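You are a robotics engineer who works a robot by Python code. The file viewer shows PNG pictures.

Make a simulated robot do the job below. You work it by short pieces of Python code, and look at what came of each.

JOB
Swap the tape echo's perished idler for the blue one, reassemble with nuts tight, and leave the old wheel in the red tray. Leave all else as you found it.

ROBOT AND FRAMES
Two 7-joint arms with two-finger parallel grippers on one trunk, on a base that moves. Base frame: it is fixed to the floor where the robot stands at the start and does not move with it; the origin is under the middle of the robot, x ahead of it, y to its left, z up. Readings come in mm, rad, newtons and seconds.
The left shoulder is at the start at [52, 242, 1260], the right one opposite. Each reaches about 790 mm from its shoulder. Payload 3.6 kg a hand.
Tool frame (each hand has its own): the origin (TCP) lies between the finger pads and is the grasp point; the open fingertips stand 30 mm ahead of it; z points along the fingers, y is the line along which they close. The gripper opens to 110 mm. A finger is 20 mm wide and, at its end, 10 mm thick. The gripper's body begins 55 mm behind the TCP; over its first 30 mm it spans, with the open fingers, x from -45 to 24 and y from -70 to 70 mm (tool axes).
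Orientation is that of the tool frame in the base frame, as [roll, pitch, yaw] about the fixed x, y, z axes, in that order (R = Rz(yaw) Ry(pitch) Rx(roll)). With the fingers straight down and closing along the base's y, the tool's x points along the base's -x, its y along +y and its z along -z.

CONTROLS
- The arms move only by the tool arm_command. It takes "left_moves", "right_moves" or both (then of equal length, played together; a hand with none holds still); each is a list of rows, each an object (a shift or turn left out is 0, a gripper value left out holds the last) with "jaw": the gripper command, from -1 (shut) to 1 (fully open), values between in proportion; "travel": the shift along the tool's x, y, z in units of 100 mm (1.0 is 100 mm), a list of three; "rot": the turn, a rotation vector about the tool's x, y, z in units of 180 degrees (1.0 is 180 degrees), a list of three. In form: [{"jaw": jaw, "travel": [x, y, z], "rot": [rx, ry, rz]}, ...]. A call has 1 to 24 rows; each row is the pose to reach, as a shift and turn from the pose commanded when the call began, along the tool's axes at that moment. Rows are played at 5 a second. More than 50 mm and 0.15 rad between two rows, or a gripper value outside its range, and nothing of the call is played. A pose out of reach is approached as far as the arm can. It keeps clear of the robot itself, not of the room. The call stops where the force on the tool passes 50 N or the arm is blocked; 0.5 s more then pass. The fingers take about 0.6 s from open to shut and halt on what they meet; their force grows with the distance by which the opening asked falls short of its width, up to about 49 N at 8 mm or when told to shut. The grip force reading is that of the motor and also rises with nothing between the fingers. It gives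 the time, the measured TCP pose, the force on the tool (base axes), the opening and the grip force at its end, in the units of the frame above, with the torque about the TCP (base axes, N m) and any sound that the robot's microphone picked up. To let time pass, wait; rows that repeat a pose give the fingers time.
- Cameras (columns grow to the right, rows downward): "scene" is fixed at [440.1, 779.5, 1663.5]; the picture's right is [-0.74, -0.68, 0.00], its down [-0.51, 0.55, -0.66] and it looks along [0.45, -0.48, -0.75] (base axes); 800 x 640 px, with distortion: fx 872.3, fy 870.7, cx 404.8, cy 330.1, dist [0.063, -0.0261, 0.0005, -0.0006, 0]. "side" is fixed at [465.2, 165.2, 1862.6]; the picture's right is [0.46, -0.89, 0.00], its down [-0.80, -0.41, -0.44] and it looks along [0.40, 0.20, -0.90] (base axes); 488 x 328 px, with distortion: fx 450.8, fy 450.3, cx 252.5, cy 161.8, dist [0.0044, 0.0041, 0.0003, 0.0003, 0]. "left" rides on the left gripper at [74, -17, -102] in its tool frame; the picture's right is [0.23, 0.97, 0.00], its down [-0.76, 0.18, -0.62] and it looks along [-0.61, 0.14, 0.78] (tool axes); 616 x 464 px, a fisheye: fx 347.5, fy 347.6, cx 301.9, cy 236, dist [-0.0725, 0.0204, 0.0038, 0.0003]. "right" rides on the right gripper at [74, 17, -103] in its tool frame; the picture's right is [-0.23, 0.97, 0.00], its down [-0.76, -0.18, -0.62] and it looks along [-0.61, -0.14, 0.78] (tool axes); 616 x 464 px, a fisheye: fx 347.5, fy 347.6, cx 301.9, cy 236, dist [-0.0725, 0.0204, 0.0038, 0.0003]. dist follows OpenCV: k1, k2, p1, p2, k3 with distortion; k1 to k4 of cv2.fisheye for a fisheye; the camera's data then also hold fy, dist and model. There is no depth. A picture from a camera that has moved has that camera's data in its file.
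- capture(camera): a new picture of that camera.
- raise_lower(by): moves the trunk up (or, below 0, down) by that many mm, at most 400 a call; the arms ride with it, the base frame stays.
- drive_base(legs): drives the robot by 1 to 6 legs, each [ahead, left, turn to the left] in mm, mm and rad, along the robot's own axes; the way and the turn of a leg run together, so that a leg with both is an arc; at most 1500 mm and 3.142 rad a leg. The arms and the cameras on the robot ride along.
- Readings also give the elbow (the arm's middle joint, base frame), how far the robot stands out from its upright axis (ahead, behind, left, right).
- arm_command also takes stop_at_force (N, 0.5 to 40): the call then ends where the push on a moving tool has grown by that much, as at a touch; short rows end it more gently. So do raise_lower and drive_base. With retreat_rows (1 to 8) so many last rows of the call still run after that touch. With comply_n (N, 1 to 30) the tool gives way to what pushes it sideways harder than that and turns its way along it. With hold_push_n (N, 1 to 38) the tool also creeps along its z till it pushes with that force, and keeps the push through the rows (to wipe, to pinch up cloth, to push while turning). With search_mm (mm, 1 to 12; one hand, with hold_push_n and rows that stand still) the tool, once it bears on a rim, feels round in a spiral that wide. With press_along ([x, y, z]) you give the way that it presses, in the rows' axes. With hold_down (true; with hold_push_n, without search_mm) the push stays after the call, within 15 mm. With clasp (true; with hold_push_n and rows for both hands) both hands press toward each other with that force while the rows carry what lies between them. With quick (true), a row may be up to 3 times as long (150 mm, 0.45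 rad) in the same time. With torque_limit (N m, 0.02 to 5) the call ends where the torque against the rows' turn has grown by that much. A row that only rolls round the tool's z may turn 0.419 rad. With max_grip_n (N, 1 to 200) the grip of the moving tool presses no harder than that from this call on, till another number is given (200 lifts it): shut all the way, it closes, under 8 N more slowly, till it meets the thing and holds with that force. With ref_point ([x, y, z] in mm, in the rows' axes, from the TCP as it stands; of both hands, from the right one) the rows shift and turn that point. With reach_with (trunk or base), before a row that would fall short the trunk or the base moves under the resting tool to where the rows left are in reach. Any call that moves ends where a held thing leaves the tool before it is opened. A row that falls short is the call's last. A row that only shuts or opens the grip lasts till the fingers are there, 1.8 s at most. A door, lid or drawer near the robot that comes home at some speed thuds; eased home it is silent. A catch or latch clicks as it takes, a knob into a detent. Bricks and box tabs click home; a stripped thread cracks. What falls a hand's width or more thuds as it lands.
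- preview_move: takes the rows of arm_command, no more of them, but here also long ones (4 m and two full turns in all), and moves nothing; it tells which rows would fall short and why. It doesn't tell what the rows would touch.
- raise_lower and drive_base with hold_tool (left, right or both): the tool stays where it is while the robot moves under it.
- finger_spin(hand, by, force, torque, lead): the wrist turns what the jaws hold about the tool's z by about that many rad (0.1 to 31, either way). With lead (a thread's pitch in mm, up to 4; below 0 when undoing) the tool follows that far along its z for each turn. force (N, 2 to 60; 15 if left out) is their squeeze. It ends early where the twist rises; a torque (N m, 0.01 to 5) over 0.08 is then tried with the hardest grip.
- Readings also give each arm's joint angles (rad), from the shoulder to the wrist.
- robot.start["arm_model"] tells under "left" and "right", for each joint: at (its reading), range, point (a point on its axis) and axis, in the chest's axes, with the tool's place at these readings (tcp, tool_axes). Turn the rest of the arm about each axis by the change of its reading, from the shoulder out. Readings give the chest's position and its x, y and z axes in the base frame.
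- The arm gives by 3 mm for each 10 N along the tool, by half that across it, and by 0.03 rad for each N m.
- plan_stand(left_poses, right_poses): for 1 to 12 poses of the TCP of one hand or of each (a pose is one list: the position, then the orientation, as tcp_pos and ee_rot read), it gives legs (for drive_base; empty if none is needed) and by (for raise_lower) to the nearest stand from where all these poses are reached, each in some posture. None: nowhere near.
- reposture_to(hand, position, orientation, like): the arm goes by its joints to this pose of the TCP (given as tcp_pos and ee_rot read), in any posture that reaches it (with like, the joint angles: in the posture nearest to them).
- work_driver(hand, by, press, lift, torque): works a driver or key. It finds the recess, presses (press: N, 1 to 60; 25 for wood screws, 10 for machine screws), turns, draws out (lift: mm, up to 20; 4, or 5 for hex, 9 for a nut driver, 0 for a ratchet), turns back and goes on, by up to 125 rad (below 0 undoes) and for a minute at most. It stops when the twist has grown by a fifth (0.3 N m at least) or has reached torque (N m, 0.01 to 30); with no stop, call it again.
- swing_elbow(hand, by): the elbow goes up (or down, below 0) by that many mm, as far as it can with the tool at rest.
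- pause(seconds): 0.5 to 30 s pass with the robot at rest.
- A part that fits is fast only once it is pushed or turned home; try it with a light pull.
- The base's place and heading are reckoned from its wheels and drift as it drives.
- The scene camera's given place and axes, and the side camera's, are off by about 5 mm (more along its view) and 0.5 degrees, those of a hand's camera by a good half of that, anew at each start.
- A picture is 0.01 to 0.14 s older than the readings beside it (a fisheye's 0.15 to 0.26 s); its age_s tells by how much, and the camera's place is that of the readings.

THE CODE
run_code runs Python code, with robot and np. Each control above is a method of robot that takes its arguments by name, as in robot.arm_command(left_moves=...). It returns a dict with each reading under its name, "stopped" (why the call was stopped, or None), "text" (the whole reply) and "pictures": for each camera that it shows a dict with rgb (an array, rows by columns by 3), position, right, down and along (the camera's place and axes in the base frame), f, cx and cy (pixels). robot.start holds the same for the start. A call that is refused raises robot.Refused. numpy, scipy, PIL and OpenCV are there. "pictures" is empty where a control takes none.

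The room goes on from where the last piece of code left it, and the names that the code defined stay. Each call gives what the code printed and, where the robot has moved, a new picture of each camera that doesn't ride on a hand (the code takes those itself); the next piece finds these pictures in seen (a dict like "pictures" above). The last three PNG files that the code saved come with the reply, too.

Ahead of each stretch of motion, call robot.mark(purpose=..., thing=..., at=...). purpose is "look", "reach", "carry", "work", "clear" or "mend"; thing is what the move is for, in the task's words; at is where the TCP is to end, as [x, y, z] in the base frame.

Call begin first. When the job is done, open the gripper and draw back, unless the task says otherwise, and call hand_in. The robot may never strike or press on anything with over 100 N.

Request:
begin()

```text
The code runs in /workdir/runs/start0.
t: 0.0
left_tcp_pos: [366.4, 436.9, 1040.3]
left_ee_rot: [-3.14, 0.001, 3.141]
left_ft_force: [0.4, -0.3, 0.2]
left_torque: [0.03, -0.04, 0.01]
left_opening: 110.3
left_grip_force: 0.1
left_joint angles: [-0.325, 1.878, 0.124, 2.012, 2.103, -1.395, 0.894]
left_elbow: [118.2, 536.4, 1339.3]
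right_tcp_pos: [411.5, -6.7, 1024.2]
right_ee_rot: [-3.141, 0.002, -3.14]
right_ft_force: [0.1, 0.0, 0.2]
right_torque: [0.04, 0.04, 0.03]
right_opening: 110.0
right_grip_force: 0.1
right_joint angles: [1.696, 0.236, -1.756, 1.74, -2.066, 1.667, -2.147]
right_elbow: [364.7, -287.4, 1266.9]
trunk travel left (down, up): [-375.0, 388.0]
robot x, y, heading: [-1.3, 2.5, 0.0]
stands out: [470.0, 300.0, 611.0, 343.0]
chest position: [32.2, 0.4, 1260.6]
chest axes: [[0.996, 0.0, -0.0891], [0.0, 1.0, -0.0002], [0.0891, 0.0002, 0.996]]
at 0 s; pictures: scene, side
```

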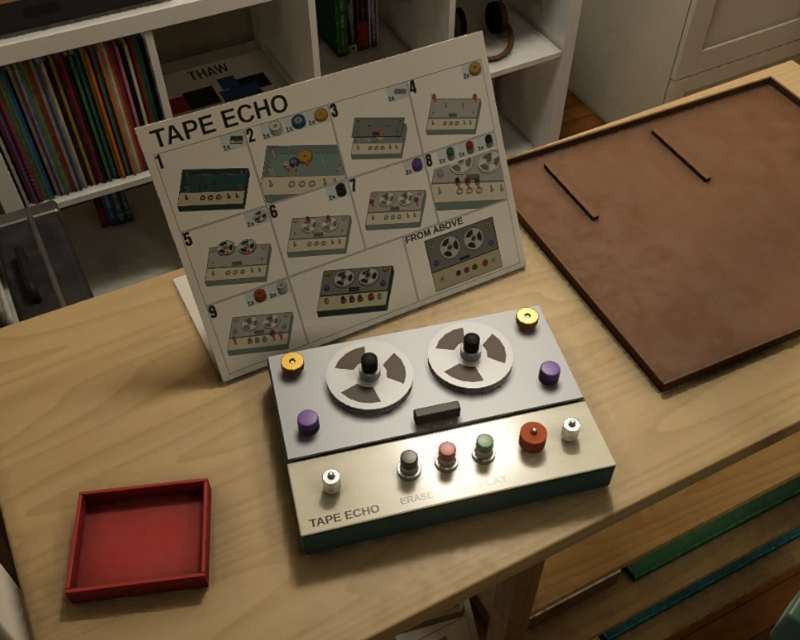

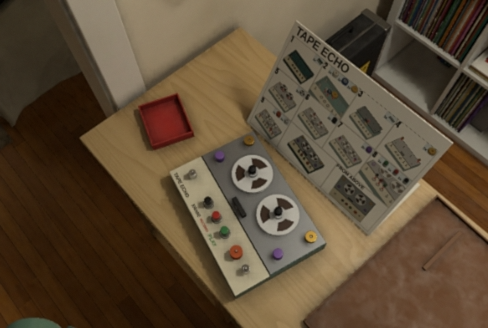

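```python
import numpy as np, cv2, os
from PIL import Image
print(robot.start.keys())
for k,v in robot.start['pictures'].items():
    print(k, {a:(b if a!='rgb' else b.shape) for a,b in v.items()})
print(robot.start['arm_model'])
im=robot.start['pictures']['scene']['rgb']
def crop(im,x0,y0,x1,y1,s,name):
    c=cv2.resize(im[y0:y1,x0:x1],None,fx=s,fy=s,interpolation=cv2.INTER_CUBIC)
    Image.fromarray(c).save(name)
crop(im,130,20,540,390,3,'a.png')
crop(im,250,290,630,570,3,'b.png')
print(os.getcwd())
```

```text
dict_keys(['stopped', 'text', 't', 'left_tcp_pos', 'left_ee_rot', 'left_ft_force', 'left_torque', 'left_opening', 'left_grip_force', 'left_joint angles', 'left_elbow', 'right_tcp_pos', 'right_ee_rot', 'right_ft_force', 'right_torque', 'right_opening', 'right_grip_force', 'right_joint angles', 'right_elbow', 'trunk travel left (down, up)', 'robot x, y, heading', 'stands out', 'chest position', 'chest axes', 'pictures', 'arm_model'])
scene {'position': array([ 440.1,  779.5, 1663.5]), 'right': array([-0.7362, -0.6768,  0.    ]), 'down': array([-0.5096,  0.5543, -0.658 ]), 'along': array([ 0.4454, -0.4844, -0.753 ]), 'f': 872.3, 'cx': 404.8, 'cy': 330.1, 'fy': 870.7, 'dist': array([ 0.063 , -0.0261,  0.0005, -0.0006,  0.    ]), 'model': 'radial', 'age_s': 0.036, 'rgb': (640, 800, 3)}
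right {'position': array([ 338.8,   12. , 1127.8]), 'right': array([2.268e-01, 9.740e-01, 8.000e-04]), 'down': array([ 0.7609, -0.1777,  0.6241]), 'along': array([ 0.6079, -0.141 , -0.7814]), 'f': 347.5, 'cx': 301.9, 'cy': 236.0, 'fy': 347.6, 'dist': array([-0.0725,  0.0204,  0.0038,  0.0003]), 'model': 'fisheye', 'age_s': 0.169, 'rgb': (464, 616, 3)}
left {'position': array([ 293.2,  418.8, 1144.8]), 'right': array([-2.272e-01,  9.739e-01,  5.000e-04]), 'down': array([0.761 , 0.1773, 0.624 ]), 'along': array([ 0.6075,  0.1422, -0.7815]), 'f': 347.5, 'cx': 301.9, 'cy': 236.0, 'fy': 347.6, 'dist': array([-0.0725,  0.0204,  0.0038,  0.0003]), 'model': 'fisheye', 'age_s': 0.242, 'rgb': (464, 616, 3)}
side {'position': array([ 465.2,  165.2, 1862.6]), 'right': array([ 0.4559, -0.89  ,  0.    ]), 'down': array([-0.7972, -0.4083, -0.4447]), 'along': array([ 0.3958,  0.2027, -0.8957]), 'f': 450.8, 'cx': 252.5, 'cy': 161.8, 'fy': 450.3, 'dist': array([0.0044, 0.0041, 0.0003, 0.0003, 0.    ]), 'model': 'radial', 'age_s': 0.021, 'rgb': (328, 488, 3)}
{'left': {'at': [-0.32498, 1.87728, 0.12392, 2.01219, 2.10225, -1.39417, 0.89396], 'range': [[-1.15192, 2.96706], [-0.40143, 2.56563], [-2.56563, 2.56563], [0.03491, 2.51327], [-2.86234, 2.86234], [-2.86234, 2.86234], [-3.00197, 3.00197]], 'point': [[19.4, 173.4, 0.3], [19.4, 241.5, 0.3], [28.4, 330.7, 27.0], [77.9, 537.8, 83.6], [170.4, 521.9, 60.2], [335.5, 435.5, 0.0], [340.5, 435.5, -54.7]], 'axis': [[0.0, -1.0, -0.0002], [0.9478, 0.0001, -0.3188], [-0.0961, -0.9534, -0.2861], [-0.1846, 0.2995, -0.9361], [-0.8433, 0.441, 0.3074], [-0.7176, -0.5425, 0.4368], [-0.0902, -0.0008, 0.9959]], 'slides': [False, False, False, False, False, False, False], 'tcp': [352.7, 435.6, -189.2], 'tool_axes': [[-0.9959, 0.0005, -0.0902], [0.0004, 1.0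, 0.0008], [0.0902, 0.0008, -0.9959]]}, 'right': {'at': [1.69716, 0.23597, -1.75528, 1.73974, -2.06717, 1.66696, -2.14588], 'range': [[-1.15192, 2.96706], [-0.40143, 2.56563], [-2.56563, 2.56563], [0.03491, 2.51327], [-2.86234, 2.86234], [-2.86234, 2.86234], [-3.00197, 3.00197]], 'point': [[19.4, -173.9, 0.2], [19.4, -242.0, 0.2], [109.7, -263.8, 11.7], [327.7, -287.0, 34.1], [364.5, -198.6, 21.1], [381.2, -6.4, -12.5], [386.1, -6.4, -67.2]], 'axis': [[0.0, -1.0, -0.0002], [0.1264, 0.0002, -0.992], [0.9645, -0.2338, 0.1229], [-0.0817, 0.1782, 0.9806], [0.0855, 0.9815, -0.1712], [-0.6796, 0.4706, -0.5627], [0.0888, 0.0, -0.9961]], 'slides': [False, False, False, False, False, False, False], 'tcp': [398.1, -6.4, -201.7], 'tool_axes': [[-0.9961, -0.0005, -0.0888], [-0.0005, 1.0, 0.0], [0.0888, 0.0, -0.9961]]}}
/workdir/runs/start0
at 0 s; pictures: a.png, b.png
```

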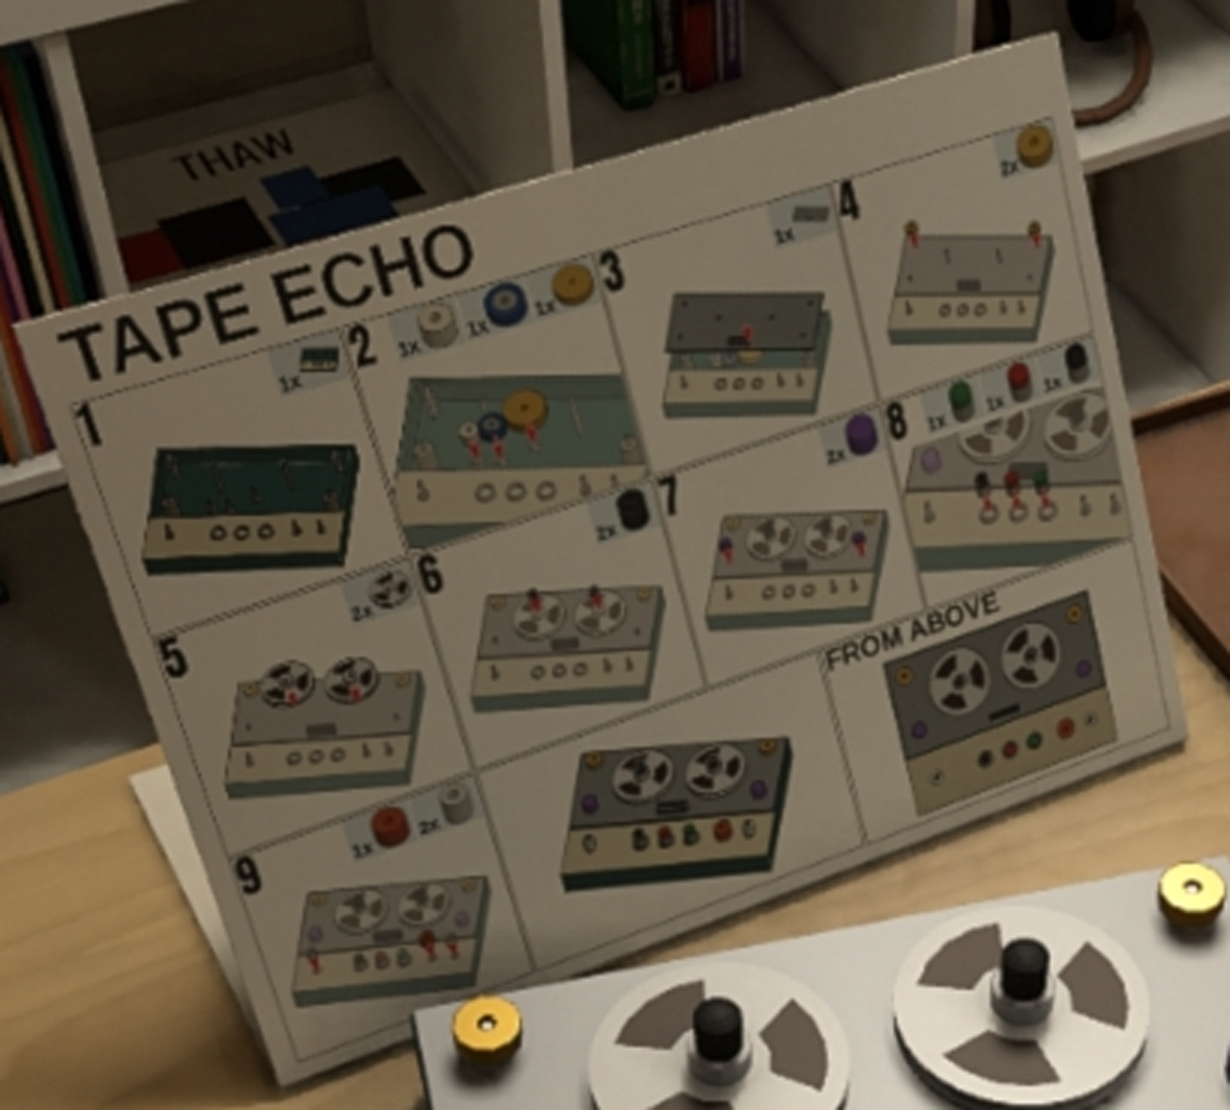

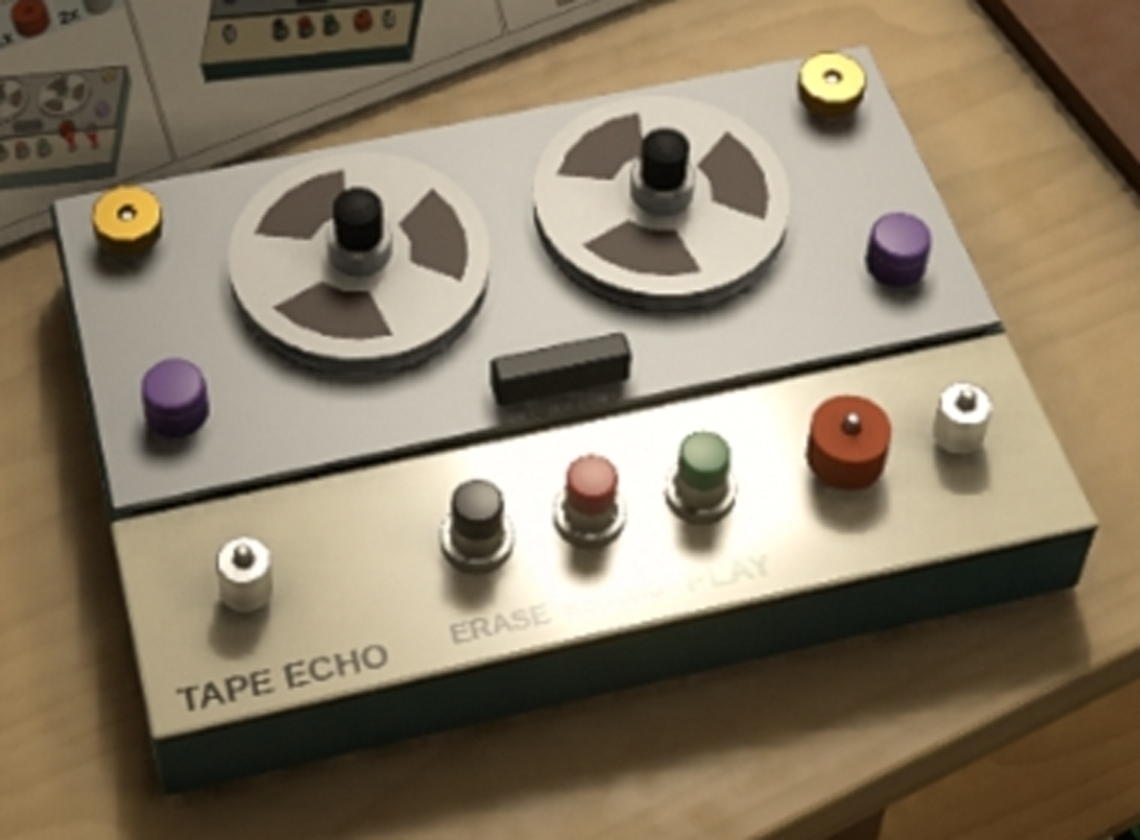

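```python
P=robot.start['pictures']
Image.fromarray(np.hstack([P['left']['rgb'],P['right']['rgb']])).save('a.png')
crop(P['side']['rgb'],0,0,488,328,3,'b.png')
crop(im,245,95,360,215,8,'c.png')
print(robot.start['text'])
```

```text
t: 0.0
left_tcp_pos: [366.4, 436.9, 1040.3]
left_ee_rot: [-3.14, 0.001, 3.141]
left_ft_force: [0.4, -0.3, 0.2]
left_torque: [0.03, -0.04, 0.01]
left_opening: 110.3
left_grip_force: 0.1
left_joint angles: [-0.325, 1.878, 0.124, 2.012, 2.103, -1.395, 0.894]
left_elbow: [118.2, 536.4, 1339.3]
right_tcp_pos: [411.5, -6.7, 1024.2]
right_ee_rot: [-3.141, 0.002, -3.14]
right_ft_force: [0.1, 0.0, 0.2]
right_torque: [0.04, 0.04, 0.03]
right_opening: 110.0
right_grip_force: 0.1
right_joint angles: [1.696, 0.236, -1.756, 1.74, -2.066, 1.667, -2.147]
right_elbow: [364.7, -287.4, 1266.9]
trunk travel left (down, up): [-375.0, 388.0]
robot x, y, heading: [-1.3, 2.5, 0.0]
stands out: [470.0, 300.0, 611.0, 343.0]
chest position: [32.2, 0.4, 1260.6]
chest axes: [[0.996, 0.0, -0.0891], [0.0, 1.0, -0.0002], [0.0891, 0.0002, 0.996]]
at 0 s; pictures: a.png, b.png, c.png
```

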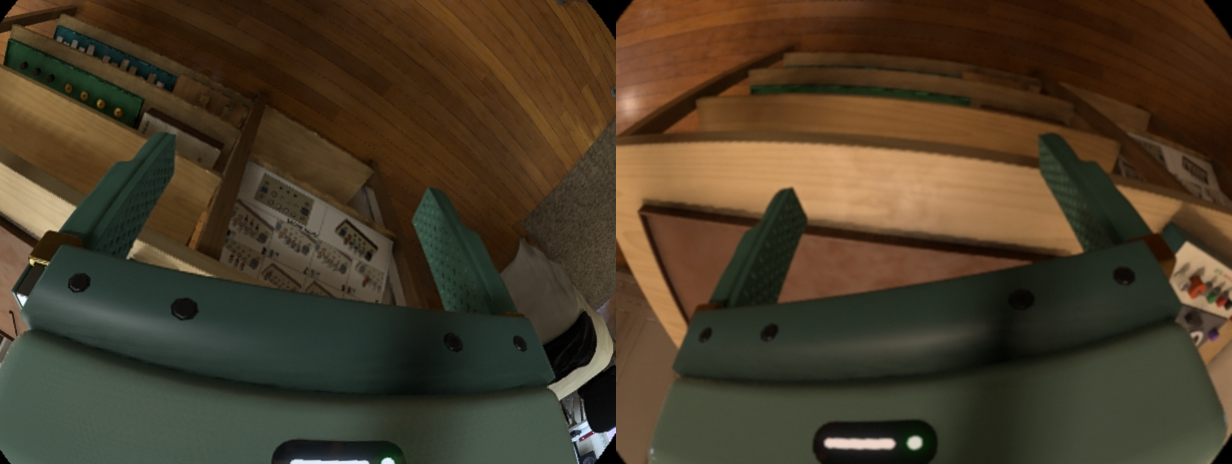

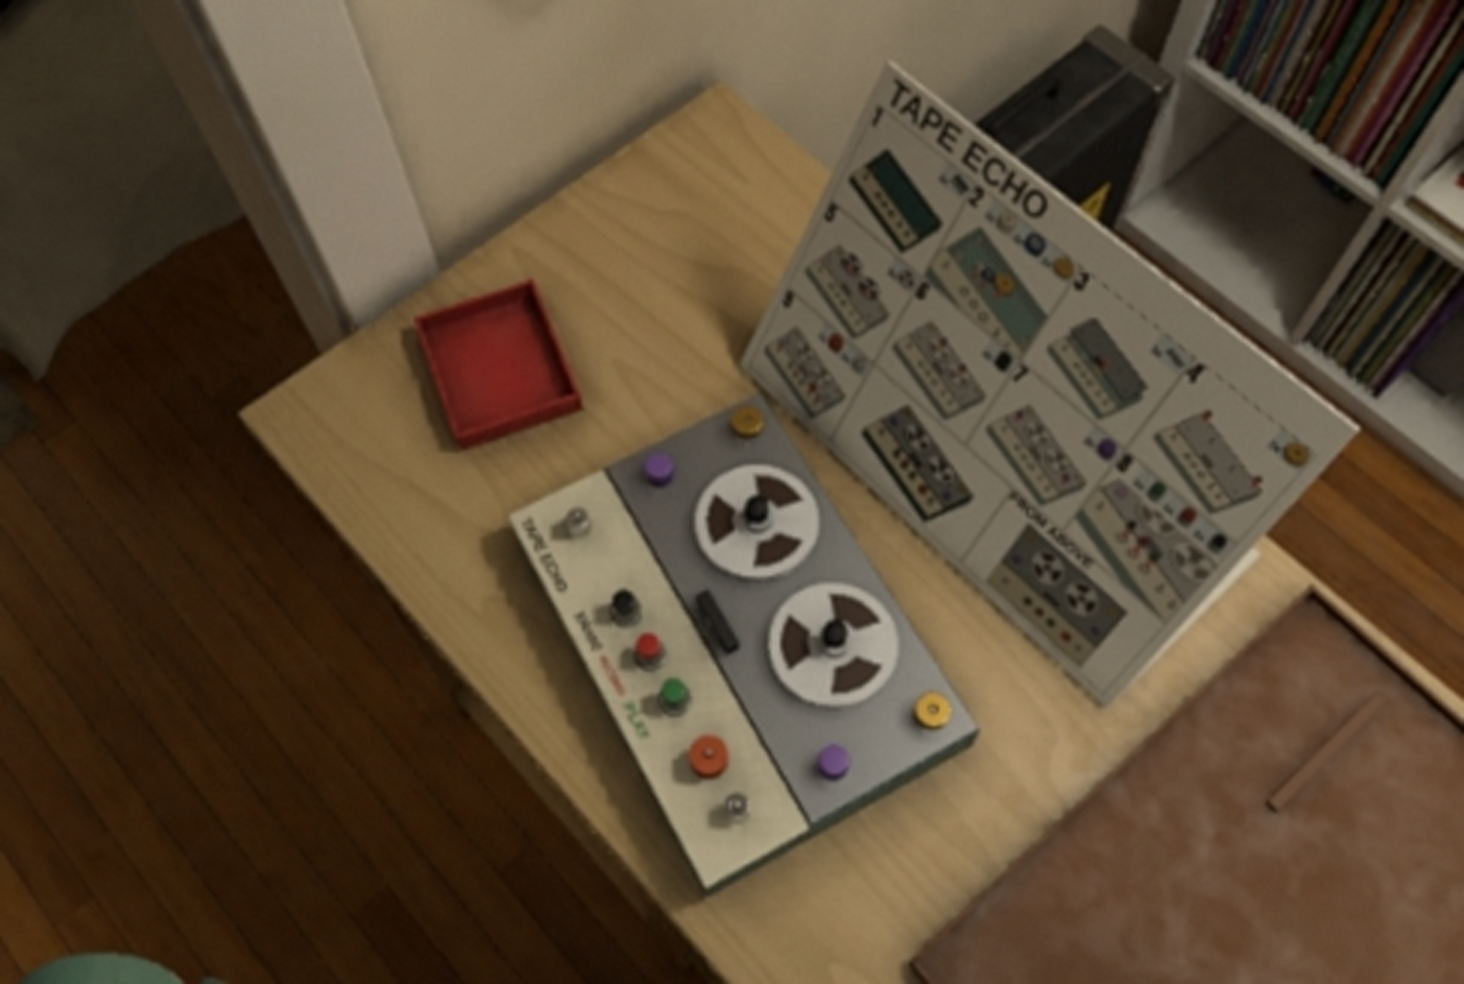

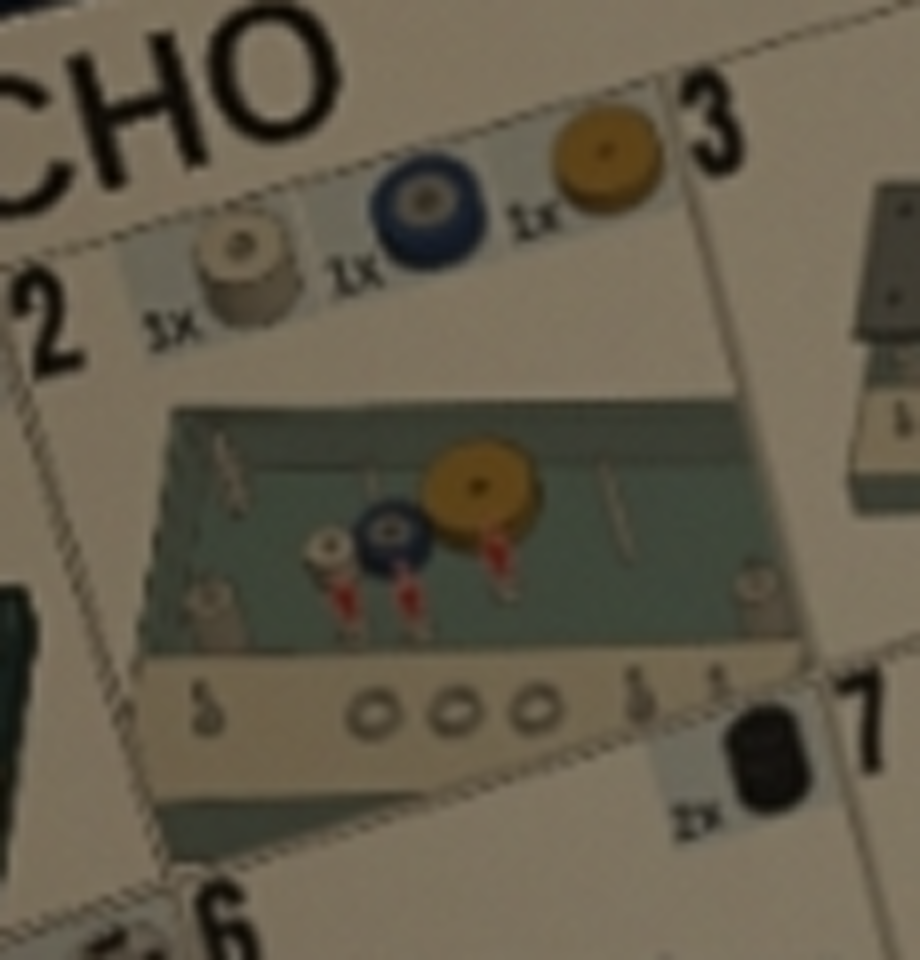

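```python
from scipy.spatial.transform import Rotation as Rot
from scipy.optimize import least_squares
np.set_printoptions(precision=2,suppress=True,linewidth=160)
def Kof(c): return np.array([[c['f'],0,c['cx']],[0,c.get('fy',c['f']),c['cy']],[0,0,1.]])
def Rof(c):
    M=np.array([c['right'],c['down'],c['along']],float)
    u,s,vt=np.linalg.svd(M); return u@vt
def ray(c,uv):
    p=np.array(uv,float).reshape(-1,1,2)
    if c['model']=='fisheye': n=cv2.fisheye.undistortPoints(p,Kof(c),np.array(c['dist'],float))
    else: n=cv2.undistortPoints(p,Kof(c),np.array(c['dist'],float))
    n=n.reshape(-1,2); d=np.c_[n,np.ones(len(n))]@Rof(c)
    d/=np.linalg.norm(d,axis=1)[:,None]
    return d[0] if np.ndim(uv)==1 else d
def proj(c,X):
    X=np.array(X,float); one=X.ndim==1
    Y=(X.reshape(-1,3)-c['position'])@Rof(c).T
    if c['model']=='fisheye':
        r=np.hypot(Y[:,0],Y[:,1]); th=np.arctan2(r,Y[:,2]); k=c['dist']
        td=th*(1+k[0]*th**2+k[1]*th**4+k[2]*th**6+k[3]*th**8)
        s=td/np.maximum(r,1e-9); uv=np.c_[c['f']*s*Y[:,0]+c['cx'],c['fy']*s*Y[:,1]+c['cy']]
    else:
        uv=cv2.projectPoints(Y,np.zeros(3),np.zeros(3),Kof(c),np.array(c['dist'],float))[0].reshape(-1,2)
    return uv[0] if one else uv
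def onz(c,uv,z):
    d=ray(c,uv); o=np.array(c['position'])
    if d.ndim==1: return o+d*(z-o[2])/d[2]
    return o+d*((z-o[2])/d[:,2])[:,None]
def tri(obs):
    A=np.zeros((3,3));b=np.zeros(3)
    for c,uv in obs:
        d=ray(c,uv);M=np.eye(3)-np.outer(d,d);A+=M;b+=M@c['position']
    X=np.linalg.solve(A,b)
    return X,[np.round(proj(c,X)-np.array(uv),1) for c,uv in obs]
S0=P['scene'];D0=P['side']
def sb(x,y): return (250+(x+.5)/3-.5,290+(y+.5)/3-.5)
def db(x,y): return ((x+.5)/3-.5,(y+.5)/3-.5)
pts={'nutL':(sb(127,212),db(747,419)),'nutR':(sb(832,76),db(933,709)),
'capL':(sb(358,204),db(757,508)),'capR':(sb(665,146),db(835,631)),
'purL':(sb(174,382),db(658,465)),'purR':(sb(899,235),db(834,760)),
'cFL':(sb(156,738),db(511,516)),'cFR':(sb(1097,526),db(706,888)),
'cBL':(sb(53,203),db(757,396)),'cBR':(sb(866,46),db(978,731)),
'mL':(sb(113,511),db(605,469)),'mR':(sb(1000,324),db(808,826)),
'blk':(sb(478,498),db(623,601)),'red':(sb(592,474),db(648,645)),'grn':(sb(705,452),db(674,691)),
'trayA':((208,479),db(579,402)),'trayB':((78,492),db(532,284)),'trayC':((66,594),db(417,319)),'trayD':((209,582),db(461,442)),
'matFL':((662,390),db(912,968)),'rib1':((597,217),db(1273,806)),'rib1b':((546,165),db(1377,696)),
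'shTL':((136,128),db(890,62)),'shTR':((482,31),db(1358,430)),'shBL':((224,381),db(742,368)),'shBR':((525,267),db(1104,704))}
T={}
for k,(a,b) in pts.items():
    X,e=tri([(S0,a),(D0,b)]);T[k]=X;print(k,X,e)
```

```text
nutL [937.37 416.32 917.45] [array([3.3, 2.7]), array([ 0.4, -1.9])]
nutR [787.51 186.44 915.77] [array([4.3, 3.2]), array([ 0.8, -2.7])]
capL [863.18 368.68 939.03] [array([4.6, 3.6]), array([ 0.6, -2.7])]
capR [800.84 272.93 938.31] [array([4.3, 3.3]), array([ 0.7, -2.6])]
purL [866.98 458.43 921.05] [array([3.5, 2.8]), array([ 0.5, -1.9])]
purR [720.89 233.74 917.75] [array([4.9, 3.5]), array([ 0.9, -2.9])]
cFL [784.2  547.17 896.18] [array([3.3, 2.7]), array([ 0.5, -1.7])]
cFR [604.34 275.04 896.06] [array([5.4, 3.6]), array([ 1.1, -2.9])]
cBL [970.35 423.97 900.78] [array([4.3, 3.5]), array([ 0.5, -2.5])]
cBR [794.22 151.01 898.7 ] [array([5. , 3.6]), array([ 0.9, -3.2])]
mL [853.53 500.72 901.51] [array([4.1, 3.3]), array([ 0.5, -2.2])]
mR [674.97 230.73 901.92] [array([5.8, 3.9]), array([ 1.1, -3.4])]
blk [754.47 424.73 926.15] [array([4.6, 3.5]), array([ 0.7, -2.4])]
red [733.15 391.5  925.21] [array([4.6, 3.5]), array([ 0.8, -2.5])]
grn [711.62 358.02 923.36] [array([4.7, 3.5]), array([ 0.8, -2.6])]
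trayA [910.22 561.81 875.17] [array([4.9, 3.8]), array([ 0.5, -2.5])]
trayB [994.7  659.91 876.15] [array([5.3, 4. ]), array([ 0.4, -2.5])]
trayC [915.03 729.29 873.37] [array([2.6, 2. ]), array([ 0.2, -1.1])]
trayD [830.39 631.42 866.53] [array([1.1, 0.9]), array([ 0.1, -0.5])]
matFL [629.76 124.3  852.89] [array([6. , 3.8]), array([ 1.2, -3.7])]
rib1 [853.06 -66.19 861.13] [array([3.9, 2.8]), array([ 0.7, -2.9])]
rib1b [ 972.55 -111.68  859.75] [array([3.9, 3. ]), array([ 0.7, -3. ])]
shTL [1154.62  409.42 1113.13] [array([2.9, 2.7]), array([ 0.2, -1.8])]
shTR [1011.84   16.66 1111.56] [array([3.3, 3.2]), array([ 0.6, -2.8])]
shBL [1012.65  460.53  855.54] [array([4. , 3.2]), array([ 0.4, -2.3])]
shBR [870.93  71.95 854.68] [array([3.3, 2.5]), array([ 0.6, -2.3])]
at 0 s; pictures: none, as the robot has not moved
```

```python
def ortho(c,z,x0,x1,y0,y1,s=1.0):
    # picture: up = +x, left = +y
    xs=np.arange(x1,x0,-1/s);ys=np.arange(y1,y0,-1/s)
    X,Y=np.meshgrid(xs,ys,indexing='ij')
    Pn=np.c_[X.ravel(),Y.ravel(),np.full(X.size,z)]
    uv=proj(c,Pn).reshape(X.shape+(2,)).astype(np.float32)
    Yc=((Pn-c['position'])@Rof(c).T).reshape(X.shape+(3,))
    if c['model']!='fisheye':
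        bad=(Yc[...,2]<=0)|(np.hypot(Yc[...,0],Yc[...,1])>0.9*Yc[...,2]); uv[bad]=-10
    return cv2.remap(c['rgb'],uv[...,0],uv[...,1],cv2.INTER_CUBIC)
def grid(o,x0,x1,y0,y1,s,step=100):
    o=o.copy()
    for x in range(int(np.ceil(x0/step))*step,int(x1),step):
        v=int((x1-x)*s);cv2.line(o,(0,v),(o.shape[1],v),(255,255,0),1);cv2.putText(o,str(x),(2,v-2),0,0.4,(255,255,255),1)
    for y in range(int(np.ceil(y0/step))*step,int(y1),step):
        u=int((y1-y)*s);cv2.line(o,(u,0),(u,o.shape[0]),(255,255,0),1);cv2.putText(o,str(y),(u+2,12),0,0.4,(255,255,255),1)
    return o
b=(100,1300,-800,900)
os_=[ortho(P[k],852,*b,0.7) for k in ['scene','side','right','left']]
Image.fromarray(grid(os_[0],*b,0.7)).save('a.png')
Image.fromarray(grid(os_[1],*b,0.7)).save('b.png')
Image.fromarray(grid(os_[2],*b,0.7)).save('c.png')
```

```text
at 0 s; pictures: a.png, b.png, c.png
```

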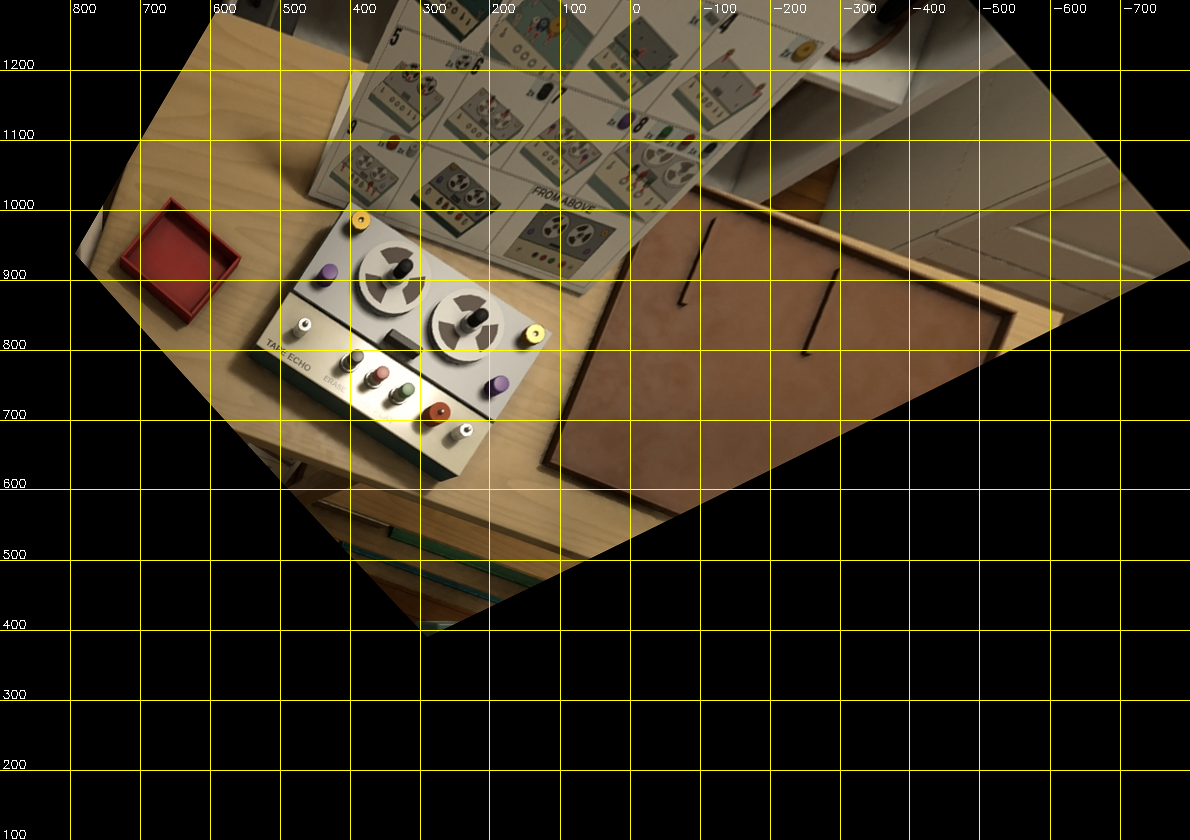

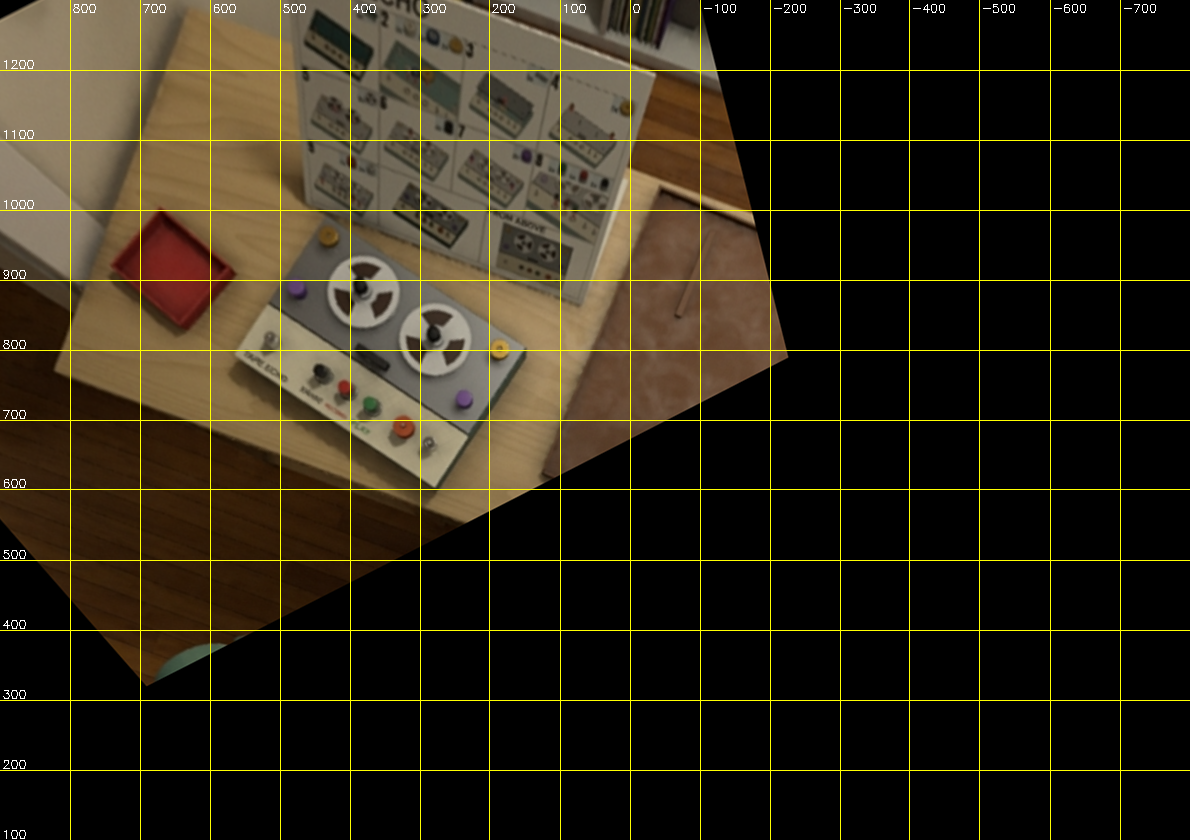

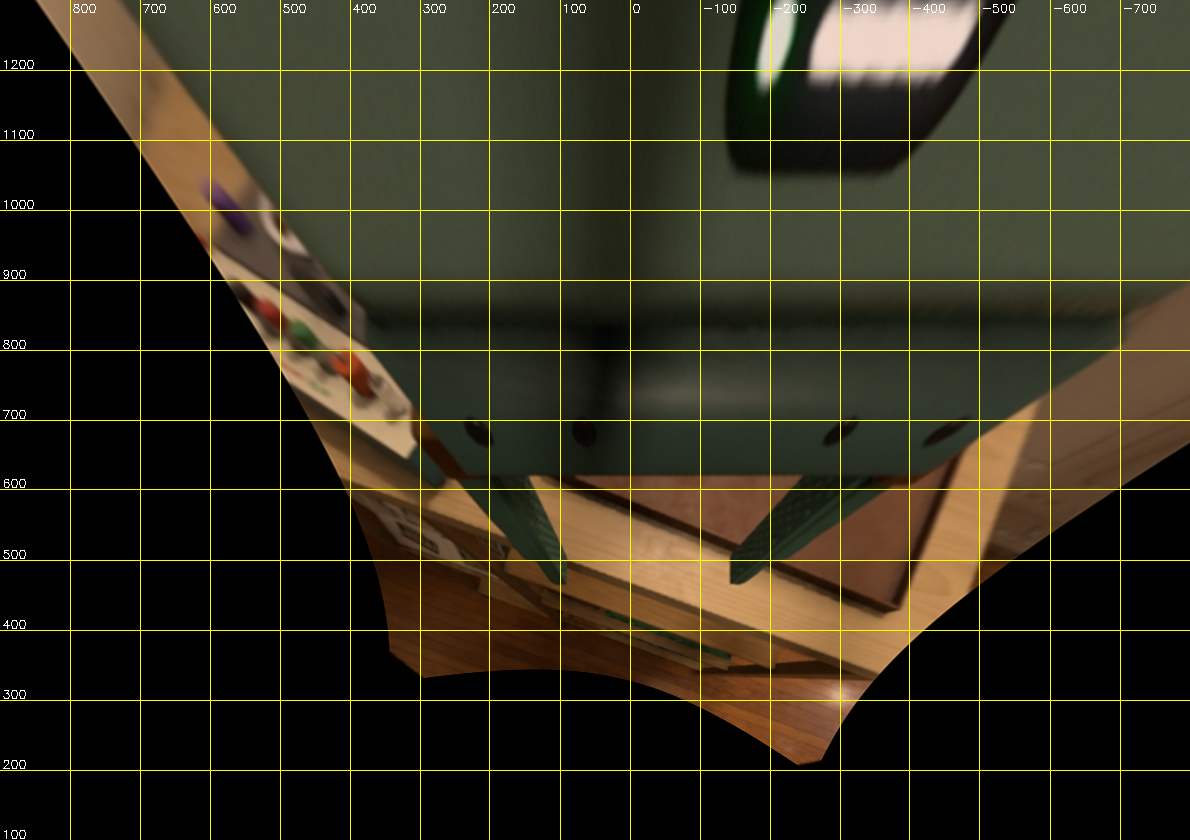

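```python
def cap(cam,n=1):
    r=robot.capture(camera=cam); c=dict(r['pictures'][cam])
    if n>1:
        acc=c['rgb'].astype(np.float32)
        for i in range(n-1): acc+=robot.capture(camera=cam)['pictures'][cam]['rgb']
        c['rgb']=np.clip(acc/n+.5,0,255).astype(np.uint8)
    return c
S1=cap('scene',6);D1=cap('side',6)
src=np.float32([(136,128),(482,31),(525,267),(224,381)])
W,H=1650,1200
Hm=cv2.getPerspectiveTransform(src,np.float32([(0,0),(W,0),(W,H),(0,H)]))
w=cv2.warpPerspective(S1['rgb'],Hm,(W,H),flags=cv2.INTER_LANCZOS4)
w=np.clip((w/255.*1.9)**0.85*255,0,255).astype(np.uint8)
Image.fromarray(w).save('a.png')
crop(w,20,130,850,480,2,'b.png')
```

```text
at 0 s; pictures: a.png, b.png
```

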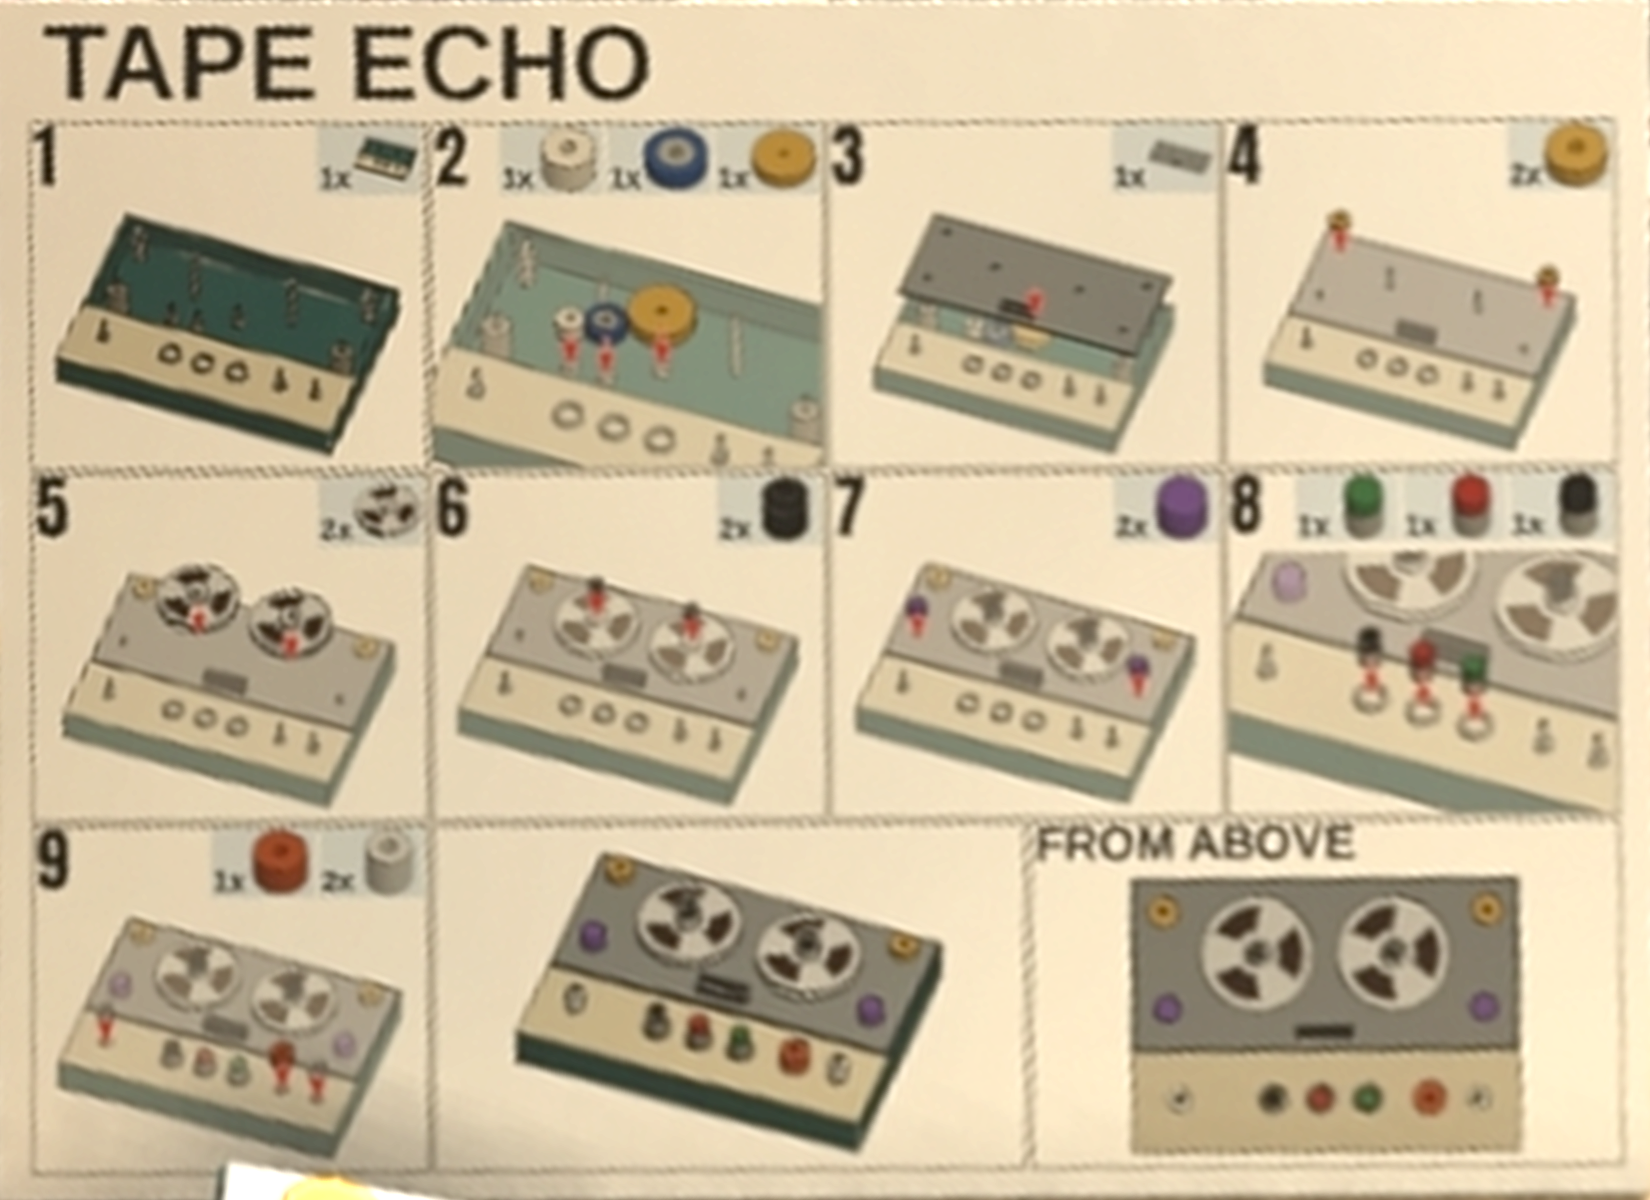

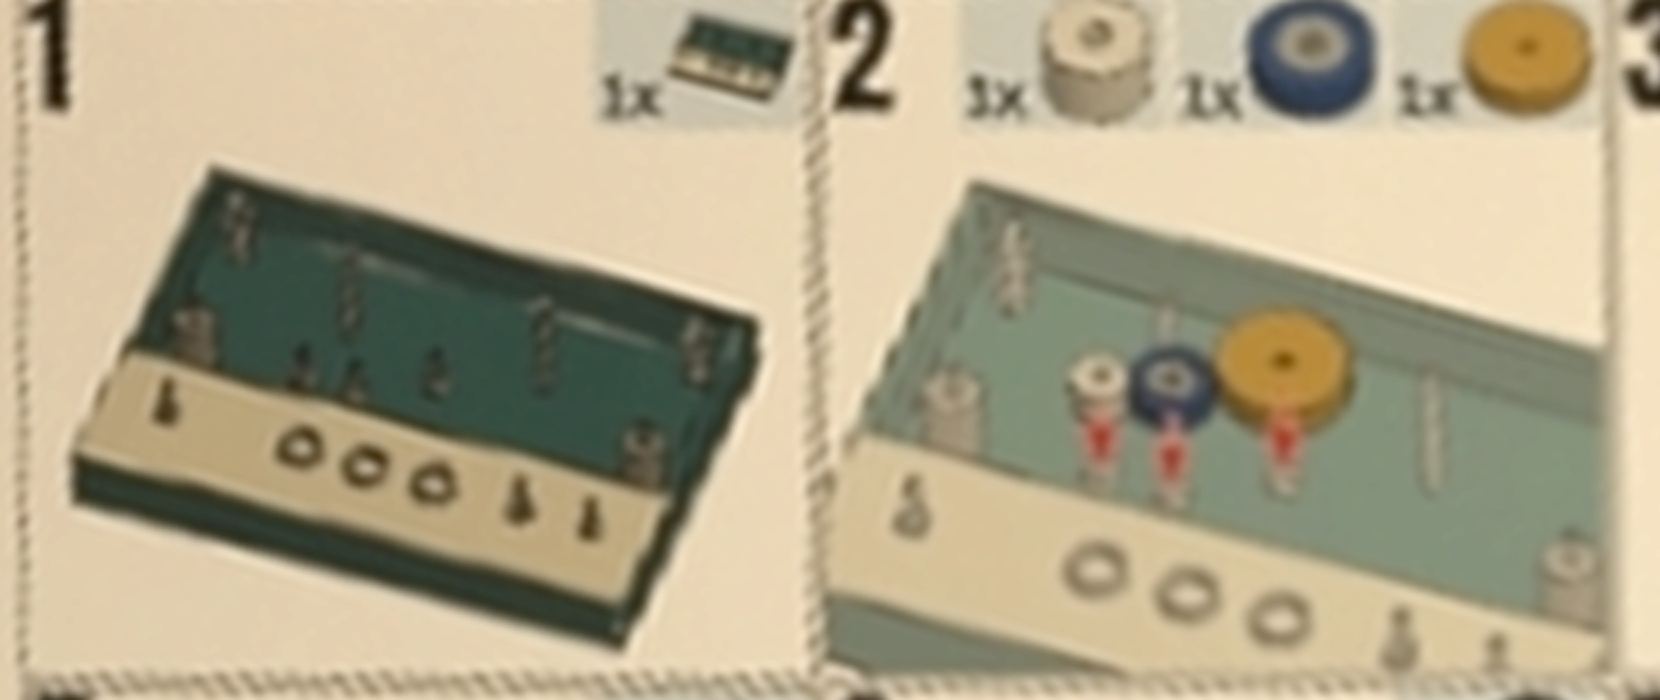

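```python
L1=cap('left',4);R1=cap('right',4)
Image.fromarray(grid(ortho(L1,852,*b,0.7),*b,0.7)).save('a.png')
def gam(a,g=0.7): return np.clip((a/255.)**g*255,0,255).astype(np.uint8)
crop(gam(L1['rgb']),0,0,616,464,2,'b.png')
crop(gam(R1['rgb']),0,0,616,464,2,'c.png')
```

```text
at 0 s; pictures: a.png, b.png, c.png
```

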